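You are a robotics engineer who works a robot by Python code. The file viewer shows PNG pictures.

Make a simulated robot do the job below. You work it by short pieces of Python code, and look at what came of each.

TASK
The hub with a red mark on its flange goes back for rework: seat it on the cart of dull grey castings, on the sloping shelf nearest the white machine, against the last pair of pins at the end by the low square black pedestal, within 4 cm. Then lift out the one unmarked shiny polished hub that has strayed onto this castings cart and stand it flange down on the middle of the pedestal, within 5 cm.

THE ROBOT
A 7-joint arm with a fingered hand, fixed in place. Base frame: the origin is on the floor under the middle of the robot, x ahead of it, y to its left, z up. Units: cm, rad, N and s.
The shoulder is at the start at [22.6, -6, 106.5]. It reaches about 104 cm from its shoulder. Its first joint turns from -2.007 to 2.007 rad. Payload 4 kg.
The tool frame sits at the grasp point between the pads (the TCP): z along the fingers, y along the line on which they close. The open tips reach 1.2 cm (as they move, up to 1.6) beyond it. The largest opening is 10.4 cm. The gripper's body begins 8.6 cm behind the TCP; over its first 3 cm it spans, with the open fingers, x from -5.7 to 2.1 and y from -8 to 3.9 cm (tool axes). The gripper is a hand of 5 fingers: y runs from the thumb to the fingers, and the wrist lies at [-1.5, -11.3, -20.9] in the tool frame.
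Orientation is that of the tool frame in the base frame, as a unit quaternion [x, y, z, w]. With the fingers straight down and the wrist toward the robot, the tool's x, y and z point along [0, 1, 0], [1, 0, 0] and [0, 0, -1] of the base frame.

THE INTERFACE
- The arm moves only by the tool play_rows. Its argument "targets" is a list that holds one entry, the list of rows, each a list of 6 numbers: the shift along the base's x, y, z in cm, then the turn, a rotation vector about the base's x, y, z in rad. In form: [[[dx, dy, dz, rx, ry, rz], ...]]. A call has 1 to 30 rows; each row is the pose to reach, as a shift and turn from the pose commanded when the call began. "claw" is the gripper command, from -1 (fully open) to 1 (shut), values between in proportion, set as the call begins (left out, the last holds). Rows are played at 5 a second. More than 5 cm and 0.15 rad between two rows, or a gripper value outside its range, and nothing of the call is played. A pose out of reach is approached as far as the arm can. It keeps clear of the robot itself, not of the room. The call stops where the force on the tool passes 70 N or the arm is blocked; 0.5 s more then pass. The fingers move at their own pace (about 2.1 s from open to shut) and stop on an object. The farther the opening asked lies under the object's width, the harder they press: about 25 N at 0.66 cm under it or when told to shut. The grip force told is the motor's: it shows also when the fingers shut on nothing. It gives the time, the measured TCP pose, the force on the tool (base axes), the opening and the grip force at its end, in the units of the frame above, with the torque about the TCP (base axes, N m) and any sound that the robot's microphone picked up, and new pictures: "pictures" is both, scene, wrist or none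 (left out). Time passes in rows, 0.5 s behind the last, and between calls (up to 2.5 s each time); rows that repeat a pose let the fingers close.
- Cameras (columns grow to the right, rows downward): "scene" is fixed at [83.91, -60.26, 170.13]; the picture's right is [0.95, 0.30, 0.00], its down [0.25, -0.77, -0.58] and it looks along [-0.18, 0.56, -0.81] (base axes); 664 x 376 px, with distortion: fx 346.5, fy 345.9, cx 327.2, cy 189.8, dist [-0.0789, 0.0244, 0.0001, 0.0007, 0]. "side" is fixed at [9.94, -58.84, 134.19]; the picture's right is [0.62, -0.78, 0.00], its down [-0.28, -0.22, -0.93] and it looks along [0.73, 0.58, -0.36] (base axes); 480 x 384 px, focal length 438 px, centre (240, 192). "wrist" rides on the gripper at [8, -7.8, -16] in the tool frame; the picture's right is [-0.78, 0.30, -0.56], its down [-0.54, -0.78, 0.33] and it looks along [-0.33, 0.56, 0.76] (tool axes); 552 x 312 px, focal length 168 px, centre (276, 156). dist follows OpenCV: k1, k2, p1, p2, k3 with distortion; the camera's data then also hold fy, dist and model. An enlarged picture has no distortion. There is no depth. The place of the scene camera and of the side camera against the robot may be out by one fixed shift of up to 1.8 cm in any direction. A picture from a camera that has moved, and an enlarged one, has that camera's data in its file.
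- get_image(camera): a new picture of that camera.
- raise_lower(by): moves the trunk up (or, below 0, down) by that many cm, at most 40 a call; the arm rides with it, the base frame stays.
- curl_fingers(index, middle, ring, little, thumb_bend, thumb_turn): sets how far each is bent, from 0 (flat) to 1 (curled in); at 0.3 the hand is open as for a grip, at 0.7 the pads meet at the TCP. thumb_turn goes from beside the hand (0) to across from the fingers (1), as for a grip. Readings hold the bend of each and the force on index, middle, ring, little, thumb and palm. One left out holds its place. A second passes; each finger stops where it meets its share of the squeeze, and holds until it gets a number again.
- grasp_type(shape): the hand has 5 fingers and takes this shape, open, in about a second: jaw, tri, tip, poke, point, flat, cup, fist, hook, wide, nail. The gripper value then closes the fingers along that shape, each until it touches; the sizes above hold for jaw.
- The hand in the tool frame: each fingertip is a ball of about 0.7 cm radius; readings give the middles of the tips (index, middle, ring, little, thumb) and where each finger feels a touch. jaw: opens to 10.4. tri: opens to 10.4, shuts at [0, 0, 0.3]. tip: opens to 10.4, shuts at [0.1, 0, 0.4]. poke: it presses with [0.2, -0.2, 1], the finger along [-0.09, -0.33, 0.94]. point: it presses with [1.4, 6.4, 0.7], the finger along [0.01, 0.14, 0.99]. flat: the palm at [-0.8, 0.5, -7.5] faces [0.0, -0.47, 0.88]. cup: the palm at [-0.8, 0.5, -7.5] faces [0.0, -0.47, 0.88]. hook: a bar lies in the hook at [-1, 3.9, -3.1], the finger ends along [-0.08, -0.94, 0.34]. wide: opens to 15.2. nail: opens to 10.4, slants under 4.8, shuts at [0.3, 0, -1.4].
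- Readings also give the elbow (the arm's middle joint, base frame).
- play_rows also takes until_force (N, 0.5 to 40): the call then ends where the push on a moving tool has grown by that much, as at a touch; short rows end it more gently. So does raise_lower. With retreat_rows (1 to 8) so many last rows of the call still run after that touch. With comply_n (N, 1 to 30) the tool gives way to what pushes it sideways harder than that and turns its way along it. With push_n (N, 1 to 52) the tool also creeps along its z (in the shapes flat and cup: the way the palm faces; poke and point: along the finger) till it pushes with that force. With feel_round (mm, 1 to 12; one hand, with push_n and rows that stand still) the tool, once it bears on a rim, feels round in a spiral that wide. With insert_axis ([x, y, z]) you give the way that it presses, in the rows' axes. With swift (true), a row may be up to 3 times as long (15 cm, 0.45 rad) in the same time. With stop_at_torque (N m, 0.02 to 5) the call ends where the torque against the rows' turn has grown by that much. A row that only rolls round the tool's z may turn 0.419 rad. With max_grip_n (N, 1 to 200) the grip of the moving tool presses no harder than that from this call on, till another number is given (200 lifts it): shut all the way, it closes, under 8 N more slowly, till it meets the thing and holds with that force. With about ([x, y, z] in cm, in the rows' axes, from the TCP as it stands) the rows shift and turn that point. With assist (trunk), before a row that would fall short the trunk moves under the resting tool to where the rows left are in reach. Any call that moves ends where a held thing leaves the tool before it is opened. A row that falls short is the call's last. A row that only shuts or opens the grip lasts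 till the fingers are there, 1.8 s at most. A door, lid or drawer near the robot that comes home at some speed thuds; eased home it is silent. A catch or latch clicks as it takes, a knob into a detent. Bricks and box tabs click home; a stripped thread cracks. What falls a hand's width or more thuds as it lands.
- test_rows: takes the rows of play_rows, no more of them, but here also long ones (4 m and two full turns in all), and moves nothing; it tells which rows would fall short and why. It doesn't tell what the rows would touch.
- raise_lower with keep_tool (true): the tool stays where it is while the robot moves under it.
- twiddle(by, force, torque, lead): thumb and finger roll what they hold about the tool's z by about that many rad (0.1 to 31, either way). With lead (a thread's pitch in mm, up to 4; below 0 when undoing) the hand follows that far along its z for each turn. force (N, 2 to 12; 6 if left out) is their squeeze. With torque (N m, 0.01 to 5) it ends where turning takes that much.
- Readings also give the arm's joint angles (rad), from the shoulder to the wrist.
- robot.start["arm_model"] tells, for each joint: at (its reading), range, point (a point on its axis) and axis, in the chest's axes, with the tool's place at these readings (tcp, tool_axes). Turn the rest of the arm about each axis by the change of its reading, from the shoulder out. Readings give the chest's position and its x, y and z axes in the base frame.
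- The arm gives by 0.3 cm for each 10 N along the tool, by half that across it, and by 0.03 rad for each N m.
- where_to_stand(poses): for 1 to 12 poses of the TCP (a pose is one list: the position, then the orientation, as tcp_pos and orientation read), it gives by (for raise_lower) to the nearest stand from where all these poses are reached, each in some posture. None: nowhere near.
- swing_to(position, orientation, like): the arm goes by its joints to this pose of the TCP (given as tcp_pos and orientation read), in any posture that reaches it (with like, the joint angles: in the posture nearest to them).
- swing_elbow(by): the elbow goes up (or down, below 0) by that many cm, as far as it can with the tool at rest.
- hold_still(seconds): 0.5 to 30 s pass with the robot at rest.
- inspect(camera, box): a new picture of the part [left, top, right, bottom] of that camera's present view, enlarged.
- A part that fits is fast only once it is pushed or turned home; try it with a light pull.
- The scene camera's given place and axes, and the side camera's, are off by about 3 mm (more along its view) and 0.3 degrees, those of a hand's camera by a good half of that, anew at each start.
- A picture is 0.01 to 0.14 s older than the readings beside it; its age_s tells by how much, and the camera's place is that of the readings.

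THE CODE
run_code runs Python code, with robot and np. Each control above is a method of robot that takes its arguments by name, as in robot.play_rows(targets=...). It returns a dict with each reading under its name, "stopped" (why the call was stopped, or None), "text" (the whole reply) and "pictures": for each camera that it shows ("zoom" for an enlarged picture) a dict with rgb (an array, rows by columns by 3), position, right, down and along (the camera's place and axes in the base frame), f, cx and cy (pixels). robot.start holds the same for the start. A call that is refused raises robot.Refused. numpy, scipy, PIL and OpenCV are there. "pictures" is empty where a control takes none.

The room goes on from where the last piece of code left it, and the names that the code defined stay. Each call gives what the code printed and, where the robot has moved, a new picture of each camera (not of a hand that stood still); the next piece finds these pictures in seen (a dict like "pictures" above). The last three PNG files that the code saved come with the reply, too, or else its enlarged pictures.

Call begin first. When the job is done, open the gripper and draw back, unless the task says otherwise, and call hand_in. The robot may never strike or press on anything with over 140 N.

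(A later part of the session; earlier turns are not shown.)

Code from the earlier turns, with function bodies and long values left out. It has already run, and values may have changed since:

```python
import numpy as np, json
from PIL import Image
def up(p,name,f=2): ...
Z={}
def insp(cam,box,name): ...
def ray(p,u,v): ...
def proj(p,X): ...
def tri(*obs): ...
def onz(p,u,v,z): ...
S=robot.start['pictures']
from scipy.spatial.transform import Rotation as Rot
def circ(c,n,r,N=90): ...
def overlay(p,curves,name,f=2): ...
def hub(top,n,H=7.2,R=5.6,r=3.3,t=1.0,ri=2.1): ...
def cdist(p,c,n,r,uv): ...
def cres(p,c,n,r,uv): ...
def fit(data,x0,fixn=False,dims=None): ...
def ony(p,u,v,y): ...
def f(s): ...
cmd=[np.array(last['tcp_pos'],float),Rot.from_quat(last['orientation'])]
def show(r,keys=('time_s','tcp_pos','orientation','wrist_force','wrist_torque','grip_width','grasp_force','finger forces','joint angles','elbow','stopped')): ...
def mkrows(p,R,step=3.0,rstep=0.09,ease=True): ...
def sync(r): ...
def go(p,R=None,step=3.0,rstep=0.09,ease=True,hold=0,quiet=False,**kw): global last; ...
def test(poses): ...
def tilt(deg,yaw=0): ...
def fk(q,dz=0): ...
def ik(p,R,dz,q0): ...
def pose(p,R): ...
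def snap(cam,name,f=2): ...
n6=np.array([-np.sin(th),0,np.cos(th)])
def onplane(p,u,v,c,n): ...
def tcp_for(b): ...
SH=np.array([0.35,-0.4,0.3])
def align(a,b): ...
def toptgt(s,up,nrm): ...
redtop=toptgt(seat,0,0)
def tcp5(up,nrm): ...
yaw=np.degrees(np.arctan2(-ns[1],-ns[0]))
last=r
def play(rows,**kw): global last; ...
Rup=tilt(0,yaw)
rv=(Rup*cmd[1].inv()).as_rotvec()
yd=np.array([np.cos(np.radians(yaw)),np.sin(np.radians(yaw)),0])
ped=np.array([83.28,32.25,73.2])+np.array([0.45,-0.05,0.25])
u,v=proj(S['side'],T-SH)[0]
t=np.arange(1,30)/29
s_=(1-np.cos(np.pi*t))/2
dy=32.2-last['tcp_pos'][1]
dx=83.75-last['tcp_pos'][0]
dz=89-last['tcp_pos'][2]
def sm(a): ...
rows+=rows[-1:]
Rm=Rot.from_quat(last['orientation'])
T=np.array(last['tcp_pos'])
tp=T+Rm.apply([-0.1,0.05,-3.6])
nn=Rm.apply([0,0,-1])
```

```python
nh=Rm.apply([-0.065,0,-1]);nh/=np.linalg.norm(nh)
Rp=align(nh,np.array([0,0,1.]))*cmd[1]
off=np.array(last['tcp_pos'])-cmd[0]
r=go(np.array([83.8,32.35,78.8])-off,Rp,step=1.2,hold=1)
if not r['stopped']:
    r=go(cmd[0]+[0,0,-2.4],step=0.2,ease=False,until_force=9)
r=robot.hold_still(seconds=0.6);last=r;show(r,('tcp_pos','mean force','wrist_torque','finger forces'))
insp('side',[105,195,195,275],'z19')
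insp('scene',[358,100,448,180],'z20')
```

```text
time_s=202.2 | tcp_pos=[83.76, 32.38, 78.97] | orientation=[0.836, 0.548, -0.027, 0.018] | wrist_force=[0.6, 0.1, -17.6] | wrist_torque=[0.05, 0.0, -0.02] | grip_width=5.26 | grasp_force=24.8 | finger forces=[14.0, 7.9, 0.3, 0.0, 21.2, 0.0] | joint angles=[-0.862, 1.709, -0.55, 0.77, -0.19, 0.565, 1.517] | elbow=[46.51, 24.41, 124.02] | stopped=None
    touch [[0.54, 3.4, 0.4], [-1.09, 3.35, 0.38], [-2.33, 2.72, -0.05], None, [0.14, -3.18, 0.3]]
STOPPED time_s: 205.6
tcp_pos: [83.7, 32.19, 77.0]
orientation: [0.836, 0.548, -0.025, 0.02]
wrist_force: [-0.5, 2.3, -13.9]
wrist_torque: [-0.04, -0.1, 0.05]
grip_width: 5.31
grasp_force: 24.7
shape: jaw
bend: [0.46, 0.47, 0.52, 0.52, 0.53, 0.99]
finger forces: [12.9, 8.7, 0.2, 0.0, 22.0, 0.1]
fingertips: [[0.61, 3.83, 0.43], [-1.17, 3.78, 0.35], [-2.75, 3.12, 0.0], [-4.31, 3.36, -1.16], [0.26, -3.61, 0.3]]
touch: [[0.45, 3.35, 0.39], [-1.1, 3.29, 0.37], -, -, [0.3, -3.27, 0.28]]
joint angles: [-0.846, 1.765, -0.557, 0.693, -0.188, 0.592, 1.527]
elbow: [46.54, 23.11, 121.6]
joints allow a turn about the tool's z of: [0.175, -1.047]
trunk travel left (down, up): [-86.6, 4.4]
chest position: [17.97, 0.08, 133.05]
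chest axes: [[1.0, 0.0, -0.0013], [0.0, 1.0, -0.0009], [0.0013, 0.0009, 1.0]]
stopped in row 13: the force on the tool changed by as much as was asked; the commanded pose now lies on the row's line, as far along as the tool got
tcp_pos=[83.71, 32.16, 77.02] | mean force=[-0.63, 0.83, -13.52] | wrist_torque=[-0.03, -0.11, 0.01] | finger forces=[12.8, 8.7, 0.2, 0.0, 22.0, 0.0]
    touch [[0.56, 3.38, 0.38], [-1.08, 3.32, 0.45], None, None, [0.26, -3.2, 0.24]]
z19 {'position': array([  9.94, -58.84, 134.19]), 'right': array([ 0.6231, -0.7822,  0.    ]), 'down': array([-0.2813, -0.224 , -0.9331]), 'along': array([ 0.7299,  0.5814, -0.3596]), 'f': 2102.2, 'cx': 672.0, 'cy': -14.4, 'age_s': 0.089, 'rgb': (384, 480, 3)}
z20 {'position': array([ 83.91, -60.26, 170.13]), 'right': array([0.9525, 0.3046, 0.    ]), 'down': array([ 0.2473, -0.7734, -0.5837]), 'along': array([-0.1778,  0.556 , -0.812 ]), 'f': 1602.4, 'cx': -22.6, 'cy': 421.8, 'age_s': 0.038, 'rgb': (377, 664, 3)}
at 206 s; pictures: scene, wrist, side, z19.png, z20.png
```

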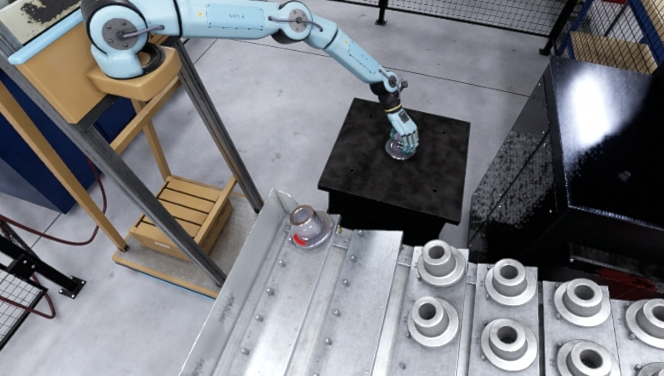

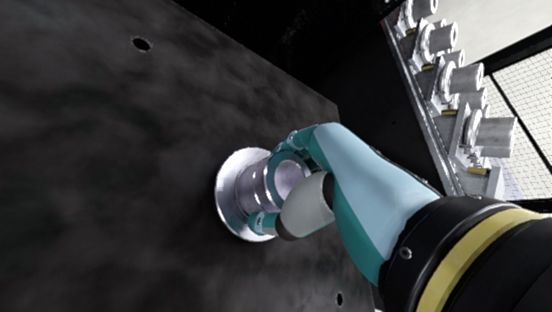

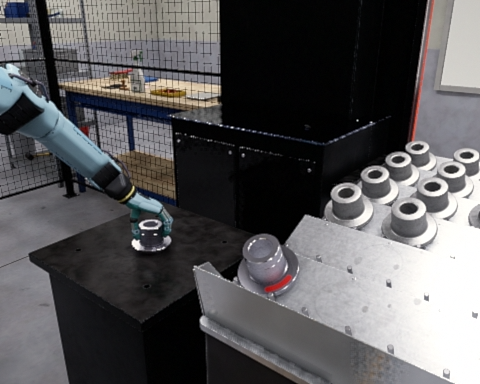

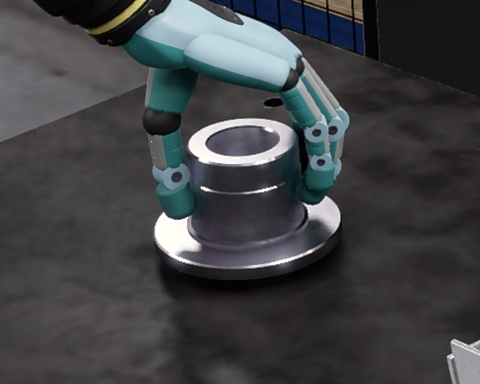

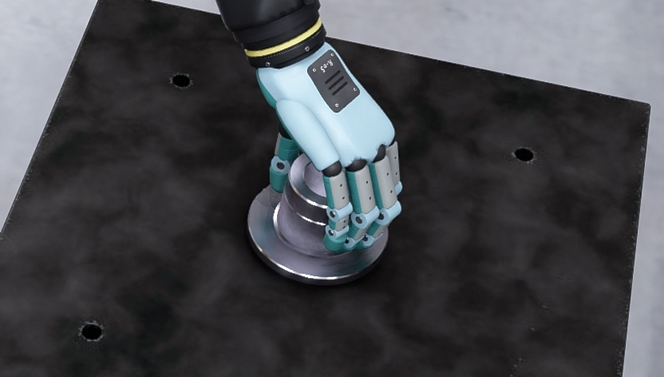

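```python
for i in range(4):
    if last['mean force'][2]>-5: break
    go(cmd[0]+np.array([0,0,-0.15]),step=0.1,ease=False,hold=3,quiet=True)
    show(last,('tcp_pos','mean force','wrist_torque','finger forces'))
r=robot.play_rows(targets=[[[0]*6]*8],claw=-1,max_grip_n=200);last=r;show(r)
if max(r['finger forces'])<1.0 and r['grip_width']>9:
    go(cmd[0]+[0,0,8],step=1.0,ease=False,until_force=5)
insp('side',[105,195,195,275],'z19')
insp('scene',[358,110,448,180],'z20')
```

```text
tcp_pos=[83.71, 32.2, 76.95] | mean force=[-0.42, 0.65, -10.76] | wrist_torque=[-0.11, -0.21, -0.01] | finger forces=[12.9, 8.9, 0.1, 0.1, 22.1, 0.0]
    touch [[0.5, 3.32, 0.37], [-1.11, 3.26, 0.38], None, None, [0.27, -3.2, 0.32]]
tcp_pos=[83.72, 32.29, 77.04] | mean force=[0.38, 0.31, -8.58] | wrist_torque=[-0.16, -0.2, -0.04] | finger forces=[13.4, 9.0, 0.4, 0.0, 21.7, 0.1]
    touch [[0.5, 3.38, 0.39], [-1.1, 3.27, 0.38], [-2.29, 2.76, 0.01], None, [0.13, -3.24, 0.26]]
tcp_pos=[83.75, 32.32, 77.01] | mean force=[-2.31, -0.21, -3.7] | wrist_torque=[-0.12, -0.23, -0.12] | finger forces=[12.4, 8.9, 0.4, 0.0, 23.3, 0.0]
    touch [[0.49, 3.39, 0.36], [-1.12, 3.42, 0.36], [-2.27, 2.68, 0.04], None, [0.11, -3.18, 0.35]]
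time_s=214.9 | tcp_pos=[83.72, 32.25, 77.1] | orientation=[0.837, 0.546, -0.029, 0.018] | wrist_force=[-0.8, 0.7, -0.2] | wrist_torque=[-0.03, 0.04, -0.01] | grip_width=10.19 | grasp_force=0.1 | finger forces=[0.0, 0.0, 0.0, 0.0, 0.0, 0.1] | joint angles=[-0.841, 1.768, -0.552, 0.675, -0.185, 0.607, 1.52] | elbow=[46.35, 23.19, 121.41] | stopped=None
time_s=218.6 | tcp_pos=[83.63, 32.16, 84.35] | orientation=[0.837, 0.546, -0.029, 0.018] | wrist_force=[0.1, -0.1, -0.2] | wrist_torque=[-0.02, 0.02, -0.03] | grip_width=10.19 | grasp_force=0.0 | finger forces=[0.1, 0.1, 0.1, 0.1, 0.0, 0.0] | joint angles=[-0.892, 1.578, -0.545, 0.927, -0.187, 0.539, 1.473] | elbow=[45.89, 25.87, 129.31] | stopped=None
z19 {'position': array([  9.94, -58.84, 134.19]), 'right': array([ 0.6231, -0.7822,  0.    ]), 'down': array([-0.2813, -0.224 , -0.9331]), 'along': array([ 0.7299,  0.5814, -0.3596]), 'f': 2102.2, 'cx': 672.0, 'cy': -14.4, 'age_s': 0.077, 'rgb': (384, 480, 3)}
z20 {'position': array([ 83.91, -60.26, 170.13]), 'right': array([0.9525, 0.3046, 0.    ]), 'down': array([ 0.2473, -0.7734, -0.5837]), 'along': array([-0.1778,  0.556 , -0.812 ]), 'f': 1832.1, 'cx': -73.0, 'cy': 428.3, 'age_s': 0.093, 'rgb': (377, 664, 3)}
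at 219 s; pictures: scene, wrist, side, z19.png, z20.png
```

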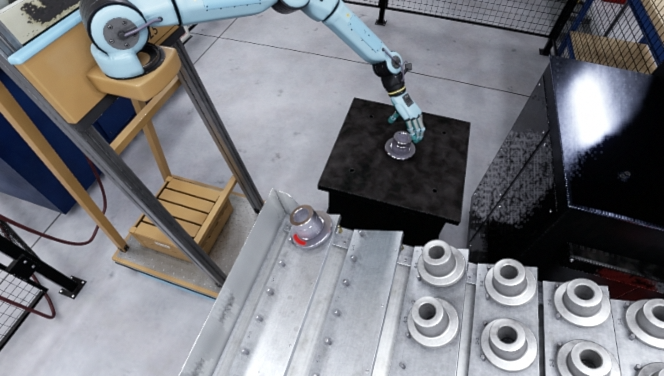

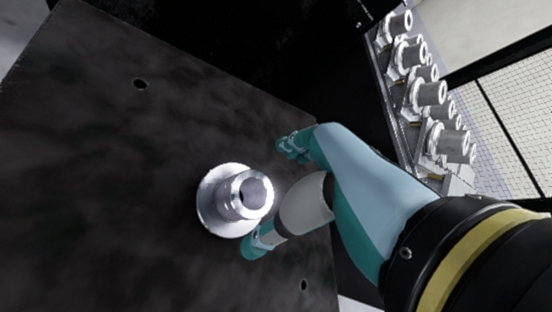

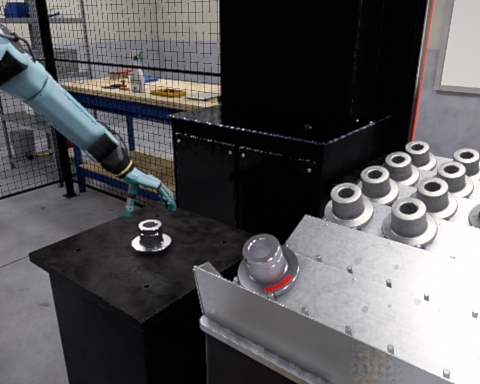

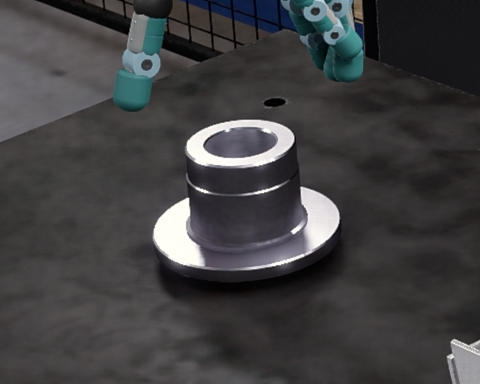

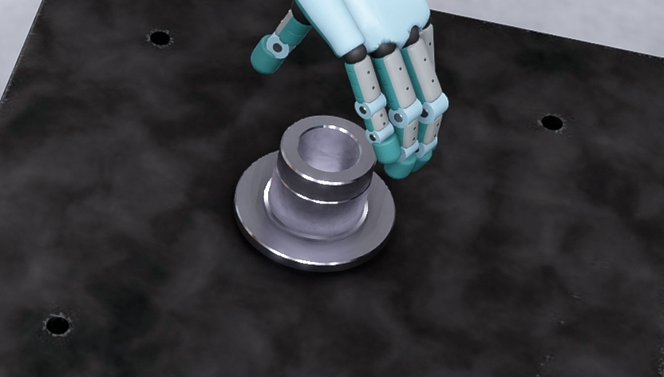

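```python
go([80,28,104],tilt(0,-10),step=3,quiet=True)
go([68,20,118],tilt(0,0),step=3)
robot.hold_still(seconds=5)
insp('side',[105,195,195,275],'z19');insp('scene',[358,110,448,180],'z20')
X,e=tri((Z['z19'],241,143),(Z['z20'],328,149));print('shiny top',X,e,'from pedestal middle',np.linalg.norm(X[:2]-[83.28,32.25]).round(2))
insp('side',[228,225,308,300],'z23');insp('scene',[275,195,345,260],'z24')
overlay(Z['z24'],hub(redtop-SH,n6,H=6.55,r=3.23,ri=2.17),'a.png',2)
overlay(Z['z20'],hub([83.28,32.25,80.35],[0,0,1],H=6.55,r=3.23,ri=2.17),'b.png',2)
e1=robot.get_image(camera='scene')['pictures']['scene']['rgb'];e0=S['scene']['rgb']
df=np.clip(np.abs(e1.astype(int)-e0)*3,0,255).astype(np.uint8)
Image.fromarray(np.vstack([e1,df])).save('c.png')
```

```text
time_s=223.9 | tcp_pos=[68.15, 20.0, 117.98] | orientation=[0.707, 0.707, -0.002, -0.001] | wrist_force=[0.2, 0.2, -0.6] | wrist_torque=[0.05, -0.07, 0.04] | grip_width=10.19 | grasp_force=0.0 | finger forces=[0.0, 0.0, 0.0, 0.0, 0.0, 0.1] | joint angles=[-1.105, 0.572, -0.674, 2.115, -0.424, 0.014, 1.035] | elbow=[31.62, 15.71, 166.75] | stopped=None
z19 {'position': array([  9.94, -58.84, 134.19]), 'right': array([ 0.6231, -0.7822,  0.    ]), 'down': array([-0.2813, -0.224 , -0.9331]), 'along': array([ 0.7299,  0.5814, -0.3596]), 'f': 2102.2, 'cx': 672.0, 'cy': -14.4, 'age_s': 0.09, 'rgb': (384, 480, 3)}
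z20 {'position': array([ 83.91, -60.26, 170.13]), 'right': array([0.9525, 0.3046, 0.    ]), 'down': array([ 0.2473, -0.7734, -0.5837]), 'along': array([-0.1778,  0.556 , -0.812 ]), 'f': 1832.1, 'cx': -73.0, 'cy': 428.3, 'age_s': 0.039, 'rgb': (377, 664, 3)}
shiny top [82.98 32.13 80.14] [0.16, 0.16] from pedestal middle 0.32
z23 {'position': array([  9.94, -58.84, 134.19]), 'right': array([ 0.6231, -0.7822,  0.    ]), 'down': array([-0.2813, -0.224 , -0.9331]), 'along': array([ 0.7299,  0.5814, -0.3596]), 'f': 2242.4, 'cx': 96.6, 'cy': -169.0, 'age_s': 0.09, 'rgb': (384, 480, 3)}
z24 {'position': array([ 83.91, -60.26, 170.13]), 'right': array([0.9525, 0.3046, 0.    ]), 'down': array([ 0.2473, -0.7734, -0.5837]), 'along': array([-0.1778,  0.556 , -0.812 ]), 'f': 1991.8, 'cx': 431.4, 'cy': -29.9, 'age_s': 0.039, 'rgb': (377, 664, 3)}
at 229 s; pictures: scene, wrist, side, a.png, b.png, c.png
```

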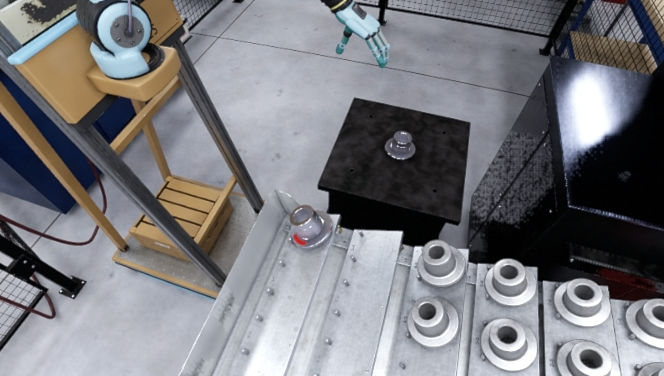

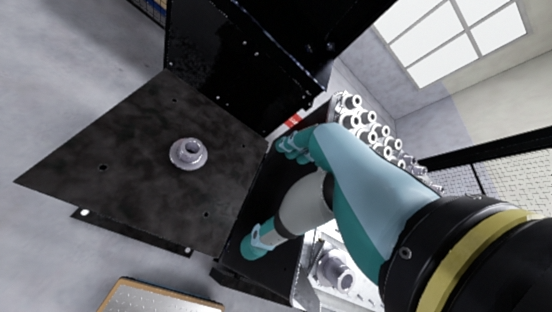

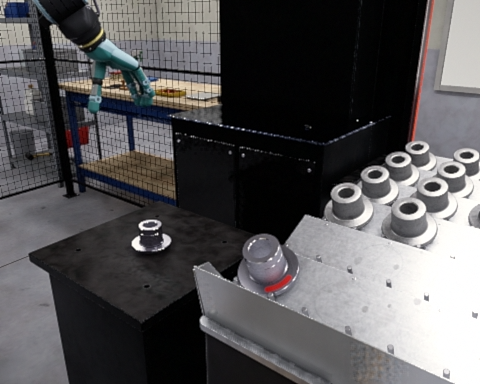

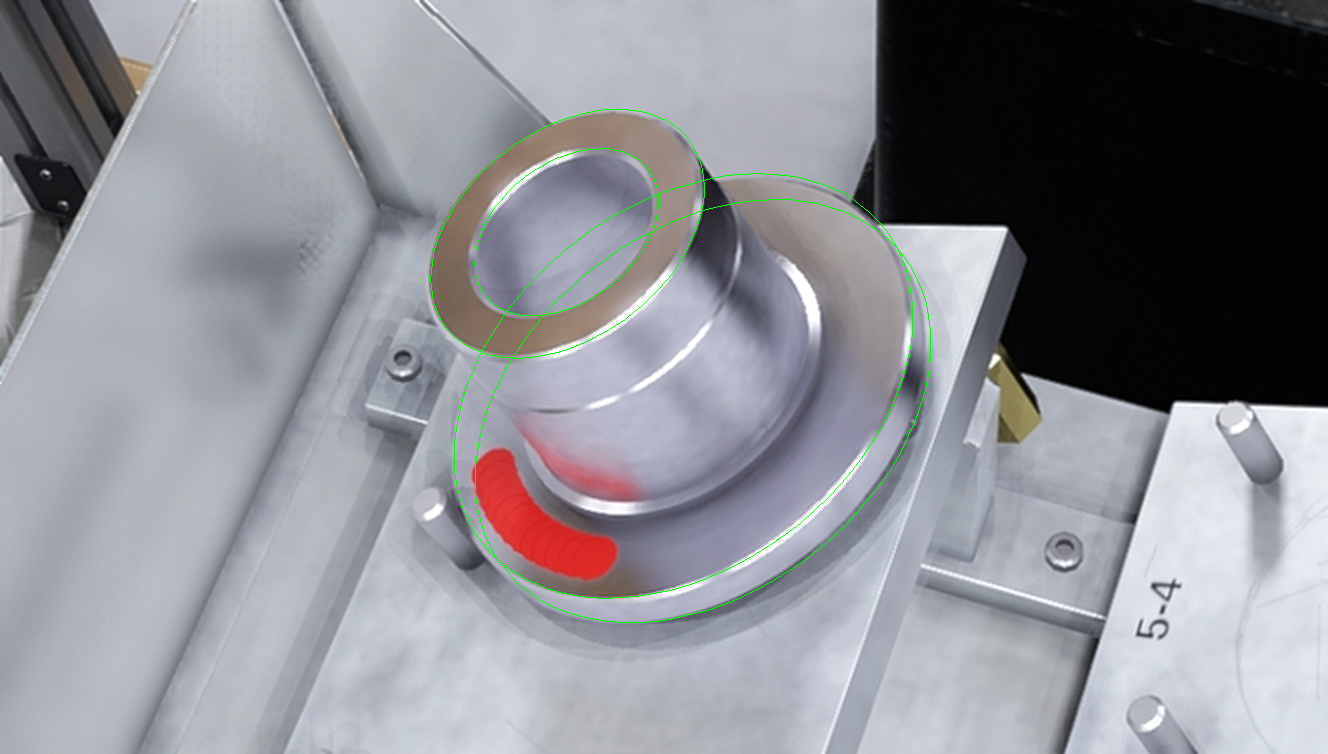

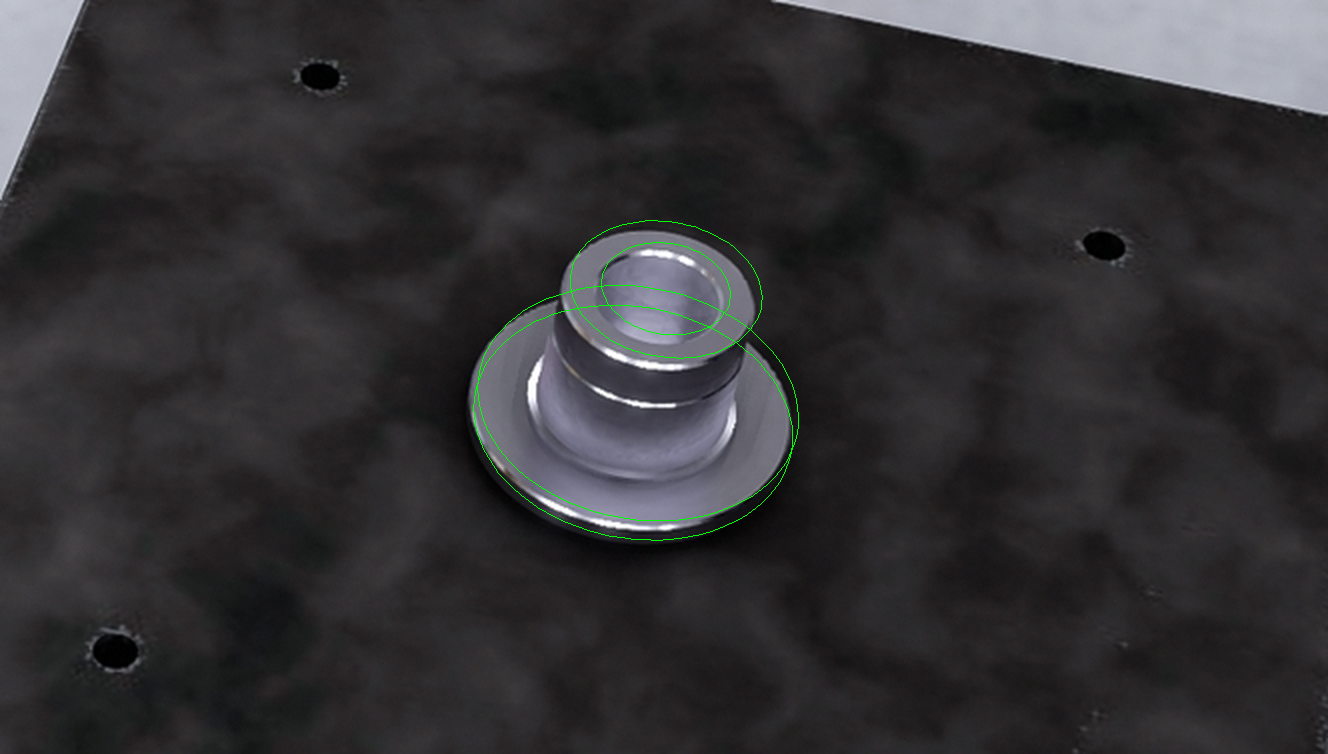

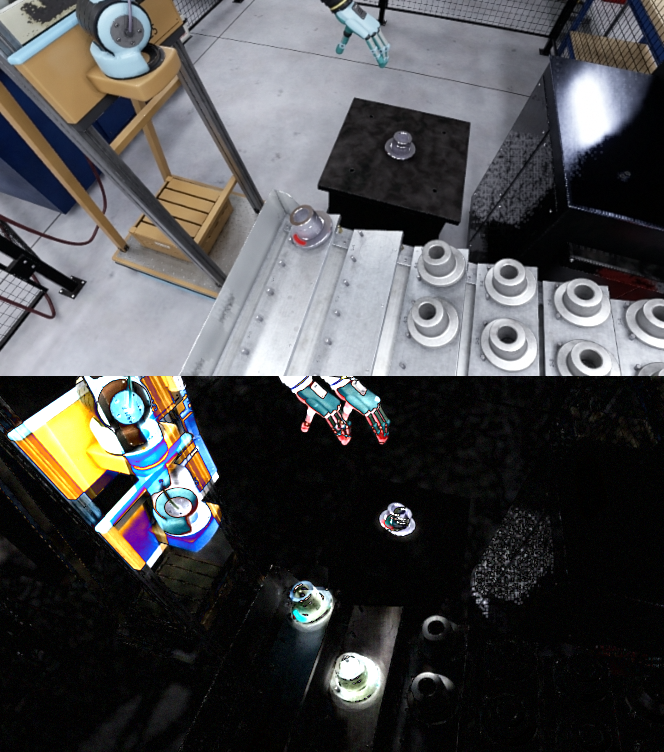

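Request:
hand_in()

```text
Handed in.
```

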